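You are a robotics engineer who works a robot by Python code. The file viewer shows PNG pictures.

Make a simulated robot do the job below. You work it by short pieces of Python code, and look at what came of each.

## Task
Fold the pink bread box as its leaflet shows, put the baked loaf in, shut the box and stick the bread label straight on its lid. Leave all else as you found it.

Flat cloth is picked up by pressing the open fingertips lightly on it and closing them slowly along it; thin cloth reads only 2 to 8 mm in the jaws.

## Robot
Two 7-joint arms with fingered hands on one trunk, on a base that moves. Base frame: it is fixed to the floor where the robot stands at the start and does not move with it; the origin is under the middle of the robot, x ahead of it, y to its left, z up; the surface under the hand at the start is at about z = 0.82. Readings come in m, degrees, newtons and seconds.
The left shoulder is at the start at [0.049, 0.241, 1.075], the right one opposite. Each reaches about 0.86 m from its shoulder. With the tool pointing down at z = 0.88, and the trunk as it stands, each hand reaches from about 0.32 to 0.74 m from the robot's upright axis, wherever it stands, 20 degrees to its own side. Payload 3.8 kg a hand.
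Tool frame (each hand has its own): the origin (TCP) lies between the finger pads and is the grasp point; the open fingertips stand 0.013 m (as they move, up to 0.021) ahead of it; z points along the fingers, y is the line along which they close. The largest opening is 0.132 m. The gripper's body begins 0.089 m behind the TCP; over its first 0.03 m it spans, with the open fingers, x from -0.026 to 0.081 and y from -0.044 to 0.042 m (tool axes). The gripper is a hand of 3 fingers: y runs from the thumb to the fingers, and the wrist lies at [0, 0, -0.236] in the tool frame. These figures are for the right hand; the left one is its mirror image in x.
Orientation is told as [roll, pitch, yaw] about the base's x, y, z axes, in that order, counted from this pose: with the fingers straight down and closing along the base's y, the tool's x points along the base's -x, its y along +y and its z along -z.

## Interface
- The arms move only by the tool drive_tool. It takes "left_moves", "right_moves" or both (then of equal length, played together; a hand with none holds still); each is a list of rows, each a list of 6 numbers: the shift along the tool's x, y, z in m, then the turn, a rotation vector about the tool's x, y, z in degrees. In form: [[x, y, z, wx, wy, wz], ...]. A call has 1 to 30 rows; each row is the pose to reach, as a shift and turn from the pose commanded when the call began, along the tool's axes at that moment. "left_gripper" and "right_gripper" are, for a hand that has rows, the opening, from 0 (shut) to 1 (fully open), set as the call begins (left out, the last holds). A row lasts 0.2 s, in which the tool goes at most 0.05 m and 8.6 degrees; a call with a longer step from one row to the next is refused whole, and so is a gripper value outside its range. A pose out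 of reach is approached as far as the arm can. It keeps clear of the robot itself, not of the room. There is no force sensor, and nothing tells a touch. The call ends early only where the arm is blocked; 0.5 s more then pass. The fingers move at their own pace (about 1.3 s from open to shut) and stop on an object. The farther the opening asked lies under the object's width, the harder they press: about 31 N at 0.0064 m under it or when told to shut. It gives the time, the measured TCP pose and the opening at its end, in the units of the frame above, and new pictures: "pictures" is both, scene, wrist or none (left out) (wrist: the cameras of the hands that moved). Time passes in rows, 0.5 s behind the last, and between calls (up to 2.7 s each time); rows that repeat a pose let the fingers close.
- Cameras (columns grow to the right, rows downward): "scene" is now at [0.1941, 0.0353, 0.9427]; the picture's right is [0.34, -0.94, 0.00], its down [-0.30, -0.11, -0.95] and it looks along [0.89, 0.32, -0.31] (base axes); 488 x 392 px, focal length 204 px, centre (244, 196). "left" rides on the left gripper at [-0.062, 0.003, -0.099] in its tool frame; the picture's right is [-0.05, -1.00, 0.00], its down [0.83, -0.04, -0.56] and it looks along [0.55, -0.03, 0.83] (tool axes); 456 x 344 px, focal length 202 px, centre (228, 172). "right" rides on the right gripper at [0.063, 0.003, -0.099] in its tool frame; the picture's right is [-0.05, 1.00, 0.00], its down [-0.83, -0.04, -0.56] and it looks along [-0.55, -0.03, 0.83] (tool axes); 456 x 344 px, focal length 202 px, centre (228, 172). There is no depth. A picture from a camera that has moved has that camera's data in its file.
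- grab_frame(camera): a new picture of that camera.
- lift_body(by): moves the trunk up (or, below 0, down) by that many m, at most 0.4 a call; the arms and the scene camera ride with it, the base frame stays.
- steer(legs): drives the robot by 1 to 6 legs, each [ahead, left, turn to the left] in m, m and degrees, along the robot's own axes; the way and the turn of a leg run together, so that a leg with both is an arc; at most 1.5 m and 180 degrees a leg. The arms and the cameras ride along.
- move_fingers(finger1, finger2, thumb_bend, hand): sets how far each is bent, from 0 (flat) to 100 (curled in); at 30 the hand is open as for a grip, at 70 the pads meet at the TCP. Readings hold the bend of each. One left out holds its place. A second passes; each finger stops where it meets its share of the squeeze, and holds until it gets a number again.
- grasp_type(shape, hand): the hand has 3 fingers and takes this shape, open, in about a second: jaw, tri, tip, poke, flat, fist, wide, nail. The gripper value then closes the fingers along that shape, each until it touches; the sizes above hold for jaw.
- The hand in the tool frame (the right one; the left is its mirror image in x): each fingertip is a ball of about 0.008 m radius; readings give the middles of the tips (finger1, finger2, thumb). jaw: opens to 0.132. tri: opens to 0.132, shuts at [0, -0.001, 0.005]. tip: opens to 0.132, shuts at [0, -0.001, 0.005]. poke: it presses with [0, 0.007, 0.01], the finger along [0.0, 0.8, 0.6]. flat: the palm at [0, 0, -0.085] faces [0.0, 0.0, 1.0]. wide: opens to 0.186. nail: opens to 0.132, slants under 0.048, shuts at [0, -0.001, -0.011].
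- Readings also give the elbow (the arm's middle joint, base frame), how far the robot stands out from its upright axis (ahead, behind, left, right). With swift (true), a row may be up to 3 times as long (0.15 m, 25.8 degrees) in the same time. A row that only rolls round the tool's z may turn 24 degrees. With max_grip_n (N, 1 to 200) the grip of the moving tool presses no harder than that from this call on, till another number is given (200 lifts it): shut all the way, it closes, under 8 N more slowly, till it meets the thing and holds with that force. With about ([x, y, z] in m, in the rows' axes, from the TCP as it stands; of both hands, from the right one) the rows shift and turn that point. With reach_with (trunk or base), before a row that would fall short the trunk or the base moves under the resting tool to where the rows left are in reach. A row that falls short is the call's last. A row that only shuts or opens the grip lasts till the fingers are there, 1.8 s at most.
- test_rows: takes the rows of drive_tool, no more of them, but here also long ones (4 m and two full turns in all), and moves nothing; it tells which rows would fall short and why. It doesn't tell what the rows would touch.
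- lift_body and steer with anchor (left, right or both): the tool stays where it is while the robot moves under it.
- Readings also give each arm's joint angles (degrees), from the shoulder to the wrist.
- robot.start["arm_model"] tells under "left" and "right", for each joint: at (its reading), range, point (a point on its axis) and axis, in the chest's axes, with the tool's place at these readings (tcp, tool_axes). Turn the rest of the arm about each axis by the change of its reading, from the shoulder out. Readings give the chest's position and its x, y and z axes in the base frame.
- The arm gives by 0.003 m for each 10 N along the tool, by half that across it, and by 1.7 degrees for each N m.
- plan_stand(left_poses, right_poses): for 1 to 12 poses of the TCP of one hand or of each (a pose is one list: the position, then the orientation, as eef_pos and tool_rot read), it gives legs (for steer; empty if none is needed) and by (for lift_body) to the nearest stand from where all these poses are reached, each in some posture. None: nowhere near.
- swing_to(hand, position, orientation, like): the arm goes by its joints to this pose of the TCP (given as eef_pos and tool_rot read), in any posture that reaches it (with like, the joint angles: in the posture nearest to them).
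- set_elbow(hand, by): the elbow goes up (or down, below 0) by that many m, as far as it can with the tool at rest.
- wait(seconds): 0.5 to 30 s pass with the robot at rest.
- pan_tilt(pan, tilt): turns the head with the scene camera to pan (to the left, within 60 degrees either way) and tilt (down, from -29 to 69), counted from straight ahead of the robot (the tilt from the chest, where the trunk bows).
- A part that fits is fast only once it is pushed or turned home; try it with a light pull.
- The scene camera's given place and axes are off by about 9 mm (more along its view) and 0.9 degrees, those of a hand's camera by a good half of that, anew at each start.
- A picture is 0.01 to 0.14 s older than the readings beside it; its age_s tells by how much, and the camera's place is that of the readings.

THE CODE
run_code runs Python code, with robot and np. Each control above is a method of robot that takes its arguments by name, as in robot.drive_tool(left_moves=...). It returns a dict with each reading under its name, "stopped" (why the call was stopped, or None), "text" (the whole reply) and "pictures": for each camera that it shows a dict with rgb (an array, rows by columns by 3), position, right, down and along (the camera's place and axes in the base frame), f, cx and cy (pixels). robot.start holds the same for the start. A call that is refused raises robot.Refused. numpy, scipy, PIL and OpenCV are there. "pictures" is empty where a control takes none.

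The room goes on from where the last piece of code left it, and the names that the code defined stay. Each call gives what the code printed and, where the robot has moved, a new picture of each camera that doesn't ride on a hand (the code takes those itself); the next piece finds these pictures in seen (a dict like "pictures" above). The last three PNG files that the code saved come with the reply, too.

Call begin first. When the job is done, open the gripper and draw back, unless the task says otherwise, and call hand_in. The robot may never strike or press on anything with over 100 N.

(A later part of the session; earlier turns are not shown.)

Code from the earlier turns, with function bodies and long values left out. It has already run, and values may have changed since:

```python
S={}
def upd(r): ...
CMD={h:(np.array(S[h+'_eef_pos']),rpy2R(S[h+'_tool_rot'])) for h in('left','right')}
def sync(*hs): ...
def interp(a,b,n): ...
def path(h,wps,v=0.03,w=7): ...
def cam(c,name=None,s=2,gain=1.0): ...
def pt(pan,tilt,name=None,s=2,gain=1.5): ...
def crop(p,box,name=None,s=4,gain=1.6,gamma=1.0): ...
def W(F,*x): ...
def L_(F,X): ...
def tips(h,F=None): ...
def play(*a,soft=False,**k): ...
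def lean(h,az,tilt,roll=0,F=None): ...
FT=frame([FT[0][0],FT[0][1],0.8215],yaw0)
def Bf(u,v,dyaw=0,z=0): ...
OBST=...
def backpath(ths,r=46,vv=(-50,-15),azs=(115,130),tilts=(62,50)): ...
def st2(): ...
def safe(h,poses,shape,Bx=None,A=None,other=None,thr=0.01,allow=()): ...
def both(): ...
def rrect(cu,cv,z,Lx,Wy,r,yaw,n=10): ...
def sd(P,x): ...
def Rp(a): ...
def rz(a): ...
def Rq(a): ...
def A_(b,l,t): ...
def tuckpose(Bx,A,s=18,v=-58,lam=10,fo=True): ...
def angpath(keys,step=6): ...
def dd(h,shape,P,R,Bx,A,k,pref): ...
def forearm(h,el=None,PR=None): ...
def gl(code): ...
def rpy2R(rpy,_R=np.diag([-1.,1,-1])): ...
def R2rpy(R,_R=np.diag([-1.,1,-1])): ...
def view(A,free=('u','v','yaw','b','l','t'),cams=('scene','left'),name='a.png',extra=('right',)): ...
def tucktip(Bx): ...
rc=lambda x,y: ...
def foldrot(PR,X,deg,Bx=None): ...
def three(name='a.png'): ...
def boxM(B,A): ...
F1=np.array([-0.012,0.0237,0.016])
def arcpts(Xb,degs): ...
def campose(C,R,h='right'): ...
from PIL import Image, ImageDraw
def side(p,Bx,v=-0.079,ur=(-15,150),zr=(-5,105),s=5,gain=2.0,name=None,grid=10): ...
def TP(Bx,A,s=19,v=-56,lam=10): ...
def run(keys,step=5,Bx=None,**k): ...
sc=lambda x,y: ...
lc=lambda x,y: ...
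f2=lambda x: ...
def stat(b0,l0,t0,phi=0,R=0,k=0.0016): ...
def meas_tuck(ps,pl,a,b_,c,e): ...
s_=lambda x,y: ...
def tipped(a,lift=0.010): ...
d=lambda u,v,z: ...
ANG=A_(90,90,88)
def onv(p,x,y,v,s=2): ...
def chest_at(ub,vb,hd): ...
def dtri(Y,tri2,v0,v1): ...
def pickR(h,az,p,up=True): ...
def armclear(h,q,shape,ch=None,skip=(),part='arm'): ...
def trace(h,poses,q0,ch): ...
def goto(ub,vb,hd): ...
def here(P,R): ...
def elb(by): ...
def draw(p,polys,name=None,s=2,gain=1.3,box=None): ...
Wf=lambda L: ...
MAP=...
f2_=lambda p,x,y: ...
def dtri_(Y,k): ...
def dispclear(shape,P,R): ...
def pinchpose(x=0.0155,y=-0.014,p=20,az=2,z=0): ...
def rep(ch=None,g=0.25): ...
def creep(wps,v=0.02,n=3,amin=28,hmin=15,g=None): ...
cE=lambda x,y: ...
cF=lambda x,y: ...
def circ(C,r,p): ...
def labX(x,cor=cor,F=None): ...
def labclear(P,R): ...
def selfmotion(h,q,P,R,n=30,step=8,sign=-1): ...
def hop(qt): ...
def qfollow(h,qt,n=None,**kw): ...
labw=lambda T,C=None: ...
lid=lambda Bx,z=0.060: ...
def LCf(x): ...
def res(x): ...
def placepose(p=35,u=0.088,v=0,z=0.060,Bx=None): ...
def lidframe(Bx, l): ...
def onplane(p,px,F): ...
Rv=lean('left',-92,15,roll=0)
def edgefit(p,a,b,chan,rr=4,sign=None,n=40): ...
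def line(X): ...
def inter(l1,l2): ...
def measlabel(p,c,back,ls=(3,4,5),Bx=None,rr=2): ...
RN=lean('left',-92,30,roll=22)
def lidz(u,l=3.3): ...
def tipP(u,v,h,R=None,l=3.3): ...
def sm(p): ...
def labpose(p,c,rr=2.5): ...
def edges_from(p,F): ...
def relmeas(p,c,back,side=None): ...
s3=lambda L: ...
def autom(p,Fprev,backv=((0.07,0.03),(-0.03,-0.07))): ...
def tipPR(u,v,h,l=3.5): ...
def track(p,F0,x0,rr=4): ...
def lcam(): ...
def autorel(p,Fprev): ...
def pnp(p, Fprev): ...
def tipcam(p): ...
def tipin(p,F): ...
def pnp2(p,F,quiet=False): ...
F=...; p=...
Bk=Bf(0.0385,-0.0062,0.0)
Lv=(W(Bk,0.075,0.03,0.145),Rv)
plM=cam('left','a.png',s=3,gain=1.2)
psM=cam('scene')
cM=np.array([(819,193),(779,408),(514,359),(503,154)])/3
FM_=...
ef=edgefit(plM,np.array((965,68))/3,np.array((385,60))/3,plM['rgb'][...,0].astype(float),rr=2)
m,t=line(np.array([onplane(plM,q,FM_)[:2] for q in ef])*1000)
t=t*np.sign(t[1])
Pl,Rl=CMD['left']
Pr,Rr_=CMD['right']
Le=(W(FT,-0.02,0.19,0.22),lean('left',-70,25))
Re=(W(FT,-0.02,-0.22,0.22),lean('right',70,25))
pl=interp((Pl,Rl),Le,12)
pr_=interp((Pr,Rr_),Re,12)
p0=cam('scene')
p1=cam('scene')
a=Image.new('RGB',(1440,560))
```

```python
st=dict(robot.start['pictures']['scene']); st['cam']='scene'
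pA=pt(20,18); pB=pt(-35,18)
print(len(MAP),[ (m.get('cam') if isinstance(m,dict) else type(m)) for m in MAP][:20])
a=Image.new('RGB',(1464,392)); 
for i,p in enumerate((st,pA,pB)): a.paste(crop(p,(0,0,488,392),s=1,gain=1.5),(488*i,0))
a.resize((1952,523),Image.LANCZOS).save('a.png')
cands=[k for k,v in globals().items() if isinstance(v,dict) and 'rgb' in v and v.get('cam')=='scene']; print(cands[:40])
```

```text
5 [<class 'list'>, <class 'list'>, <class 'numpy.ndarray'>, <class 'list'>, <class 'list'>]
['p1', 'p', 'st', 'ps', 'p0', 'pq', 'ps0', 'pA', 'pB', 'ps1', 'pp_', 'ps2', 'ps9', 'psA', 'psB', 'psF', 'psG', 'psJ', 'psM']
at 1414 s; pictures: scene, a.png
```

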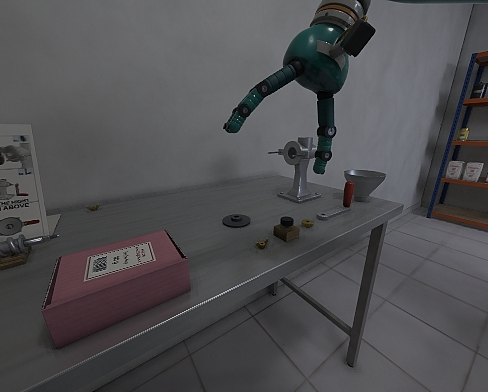

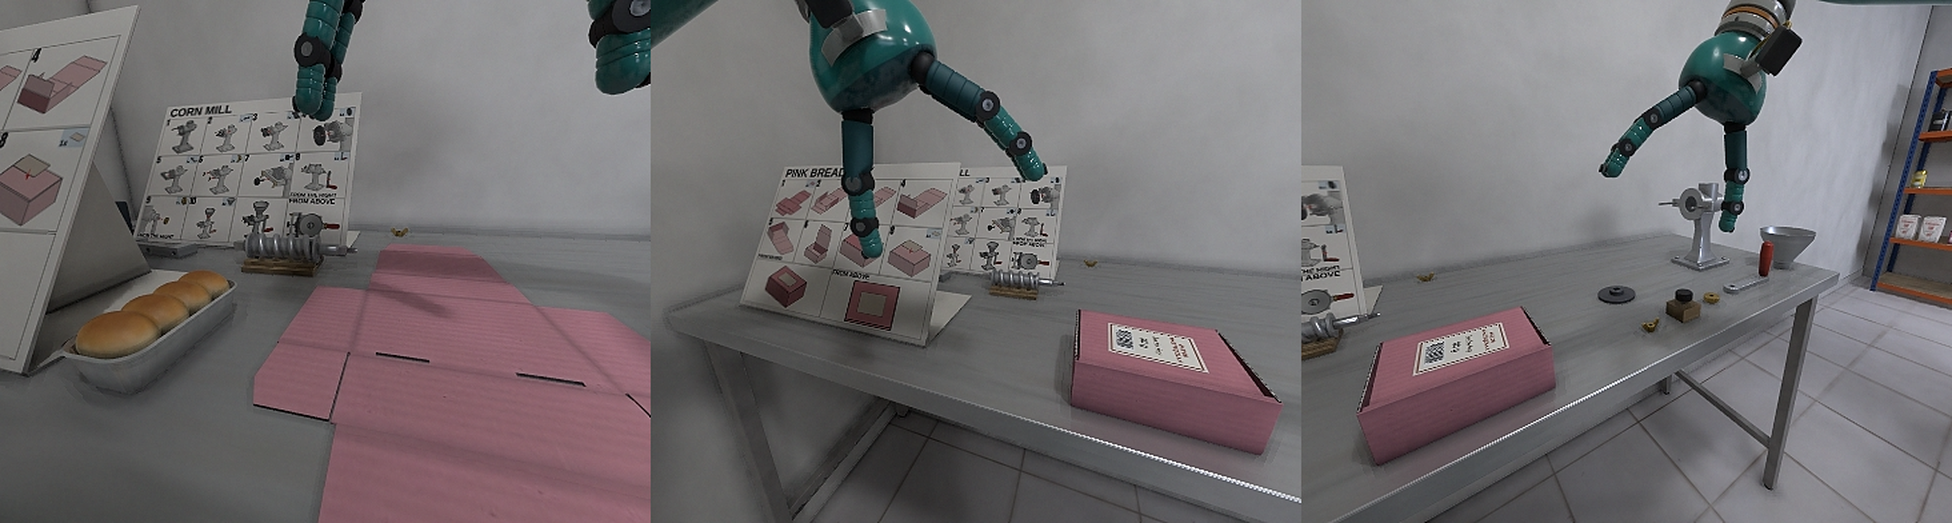

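```python
polys=[[W(FT,u,v,0) for u,v in ((lo[0],lo[1]),(hi[0],lo[1]),(hi[0],hi[1]),(lo[0],hi[1]))] for k,(lo,hi) in OBST.items() if k not in ('table','wall')]
polys+=[[W(FT,*x) for x in ((0.07,0.283,0),(0.218,0.283,0.263),(0.218,0.712,0.263),(0.07,0.712,0))],[W(FT,*x) for x in ((0.386,0.128,0),(0.535,0.128,0.263),(0.535,0.555,0.263),(0.386,0.555,0))]]
draw(pA,polys,'a.png',s=3,gain=1.5,box=(0,100,488,330)); draw(pB,polys,'b.png',s=3,gain=1.5,box=(0,110,440,360))
pt(0,18);
```

```text
at 1415 s; pictures: scene, a.png, b.png
```

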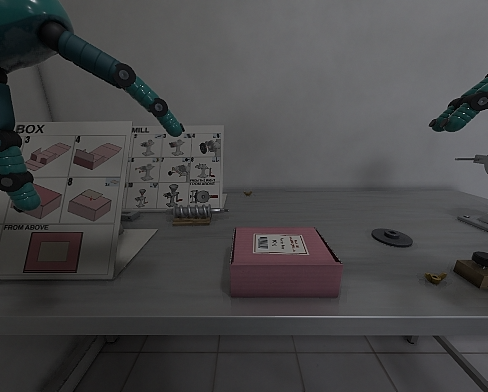

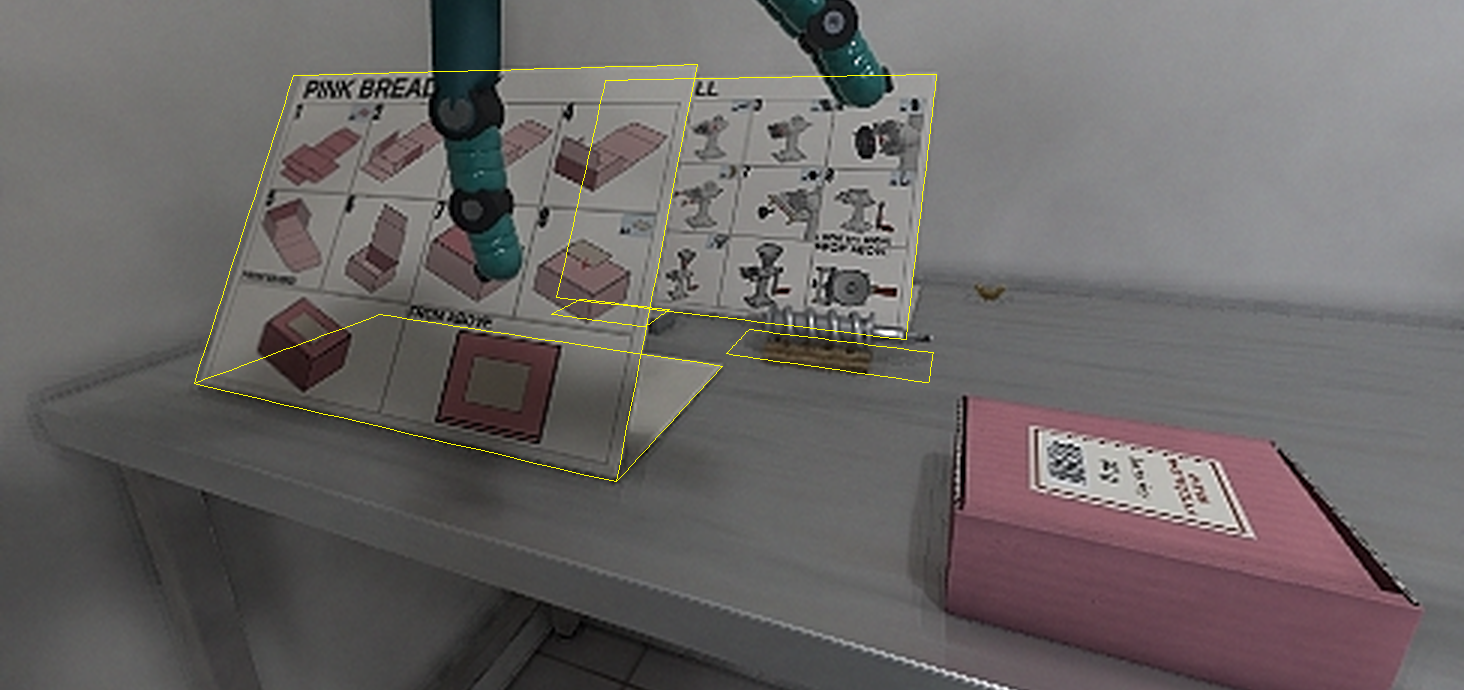

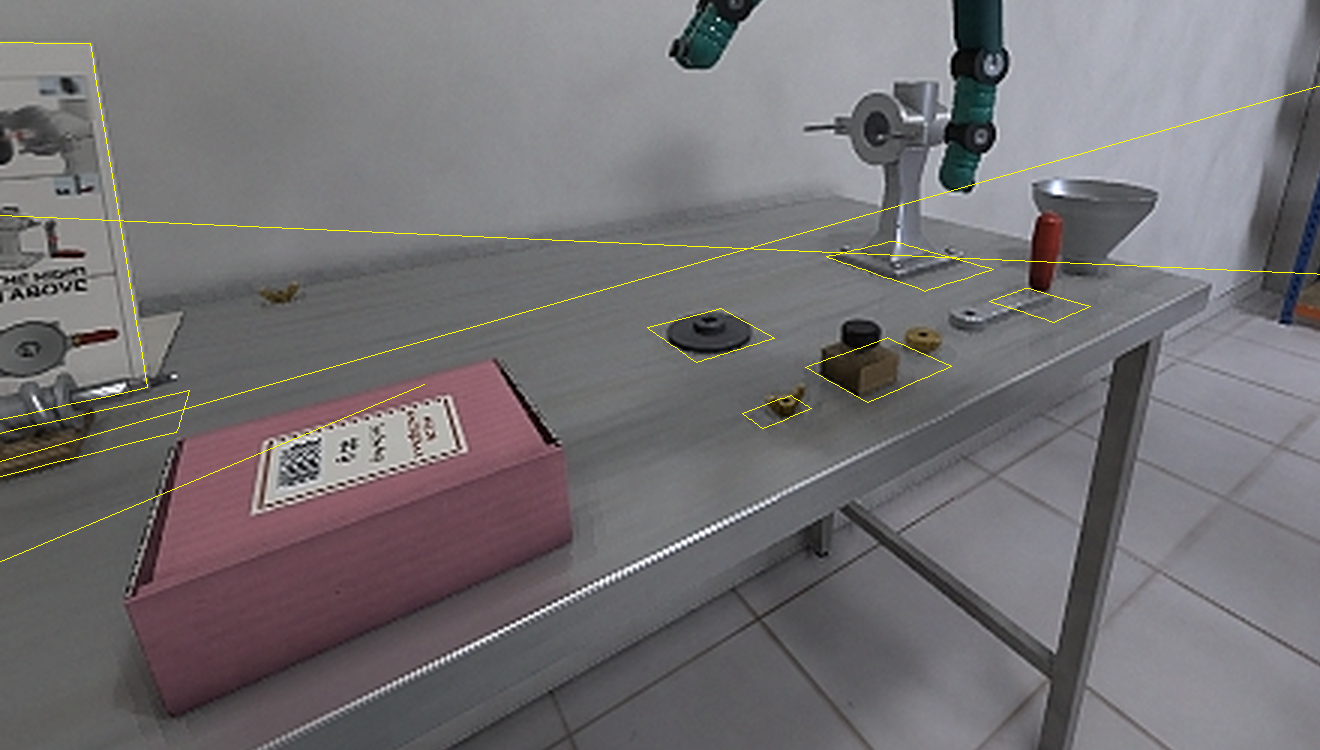

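Request:
hand_in()

```text
Handed in.
```

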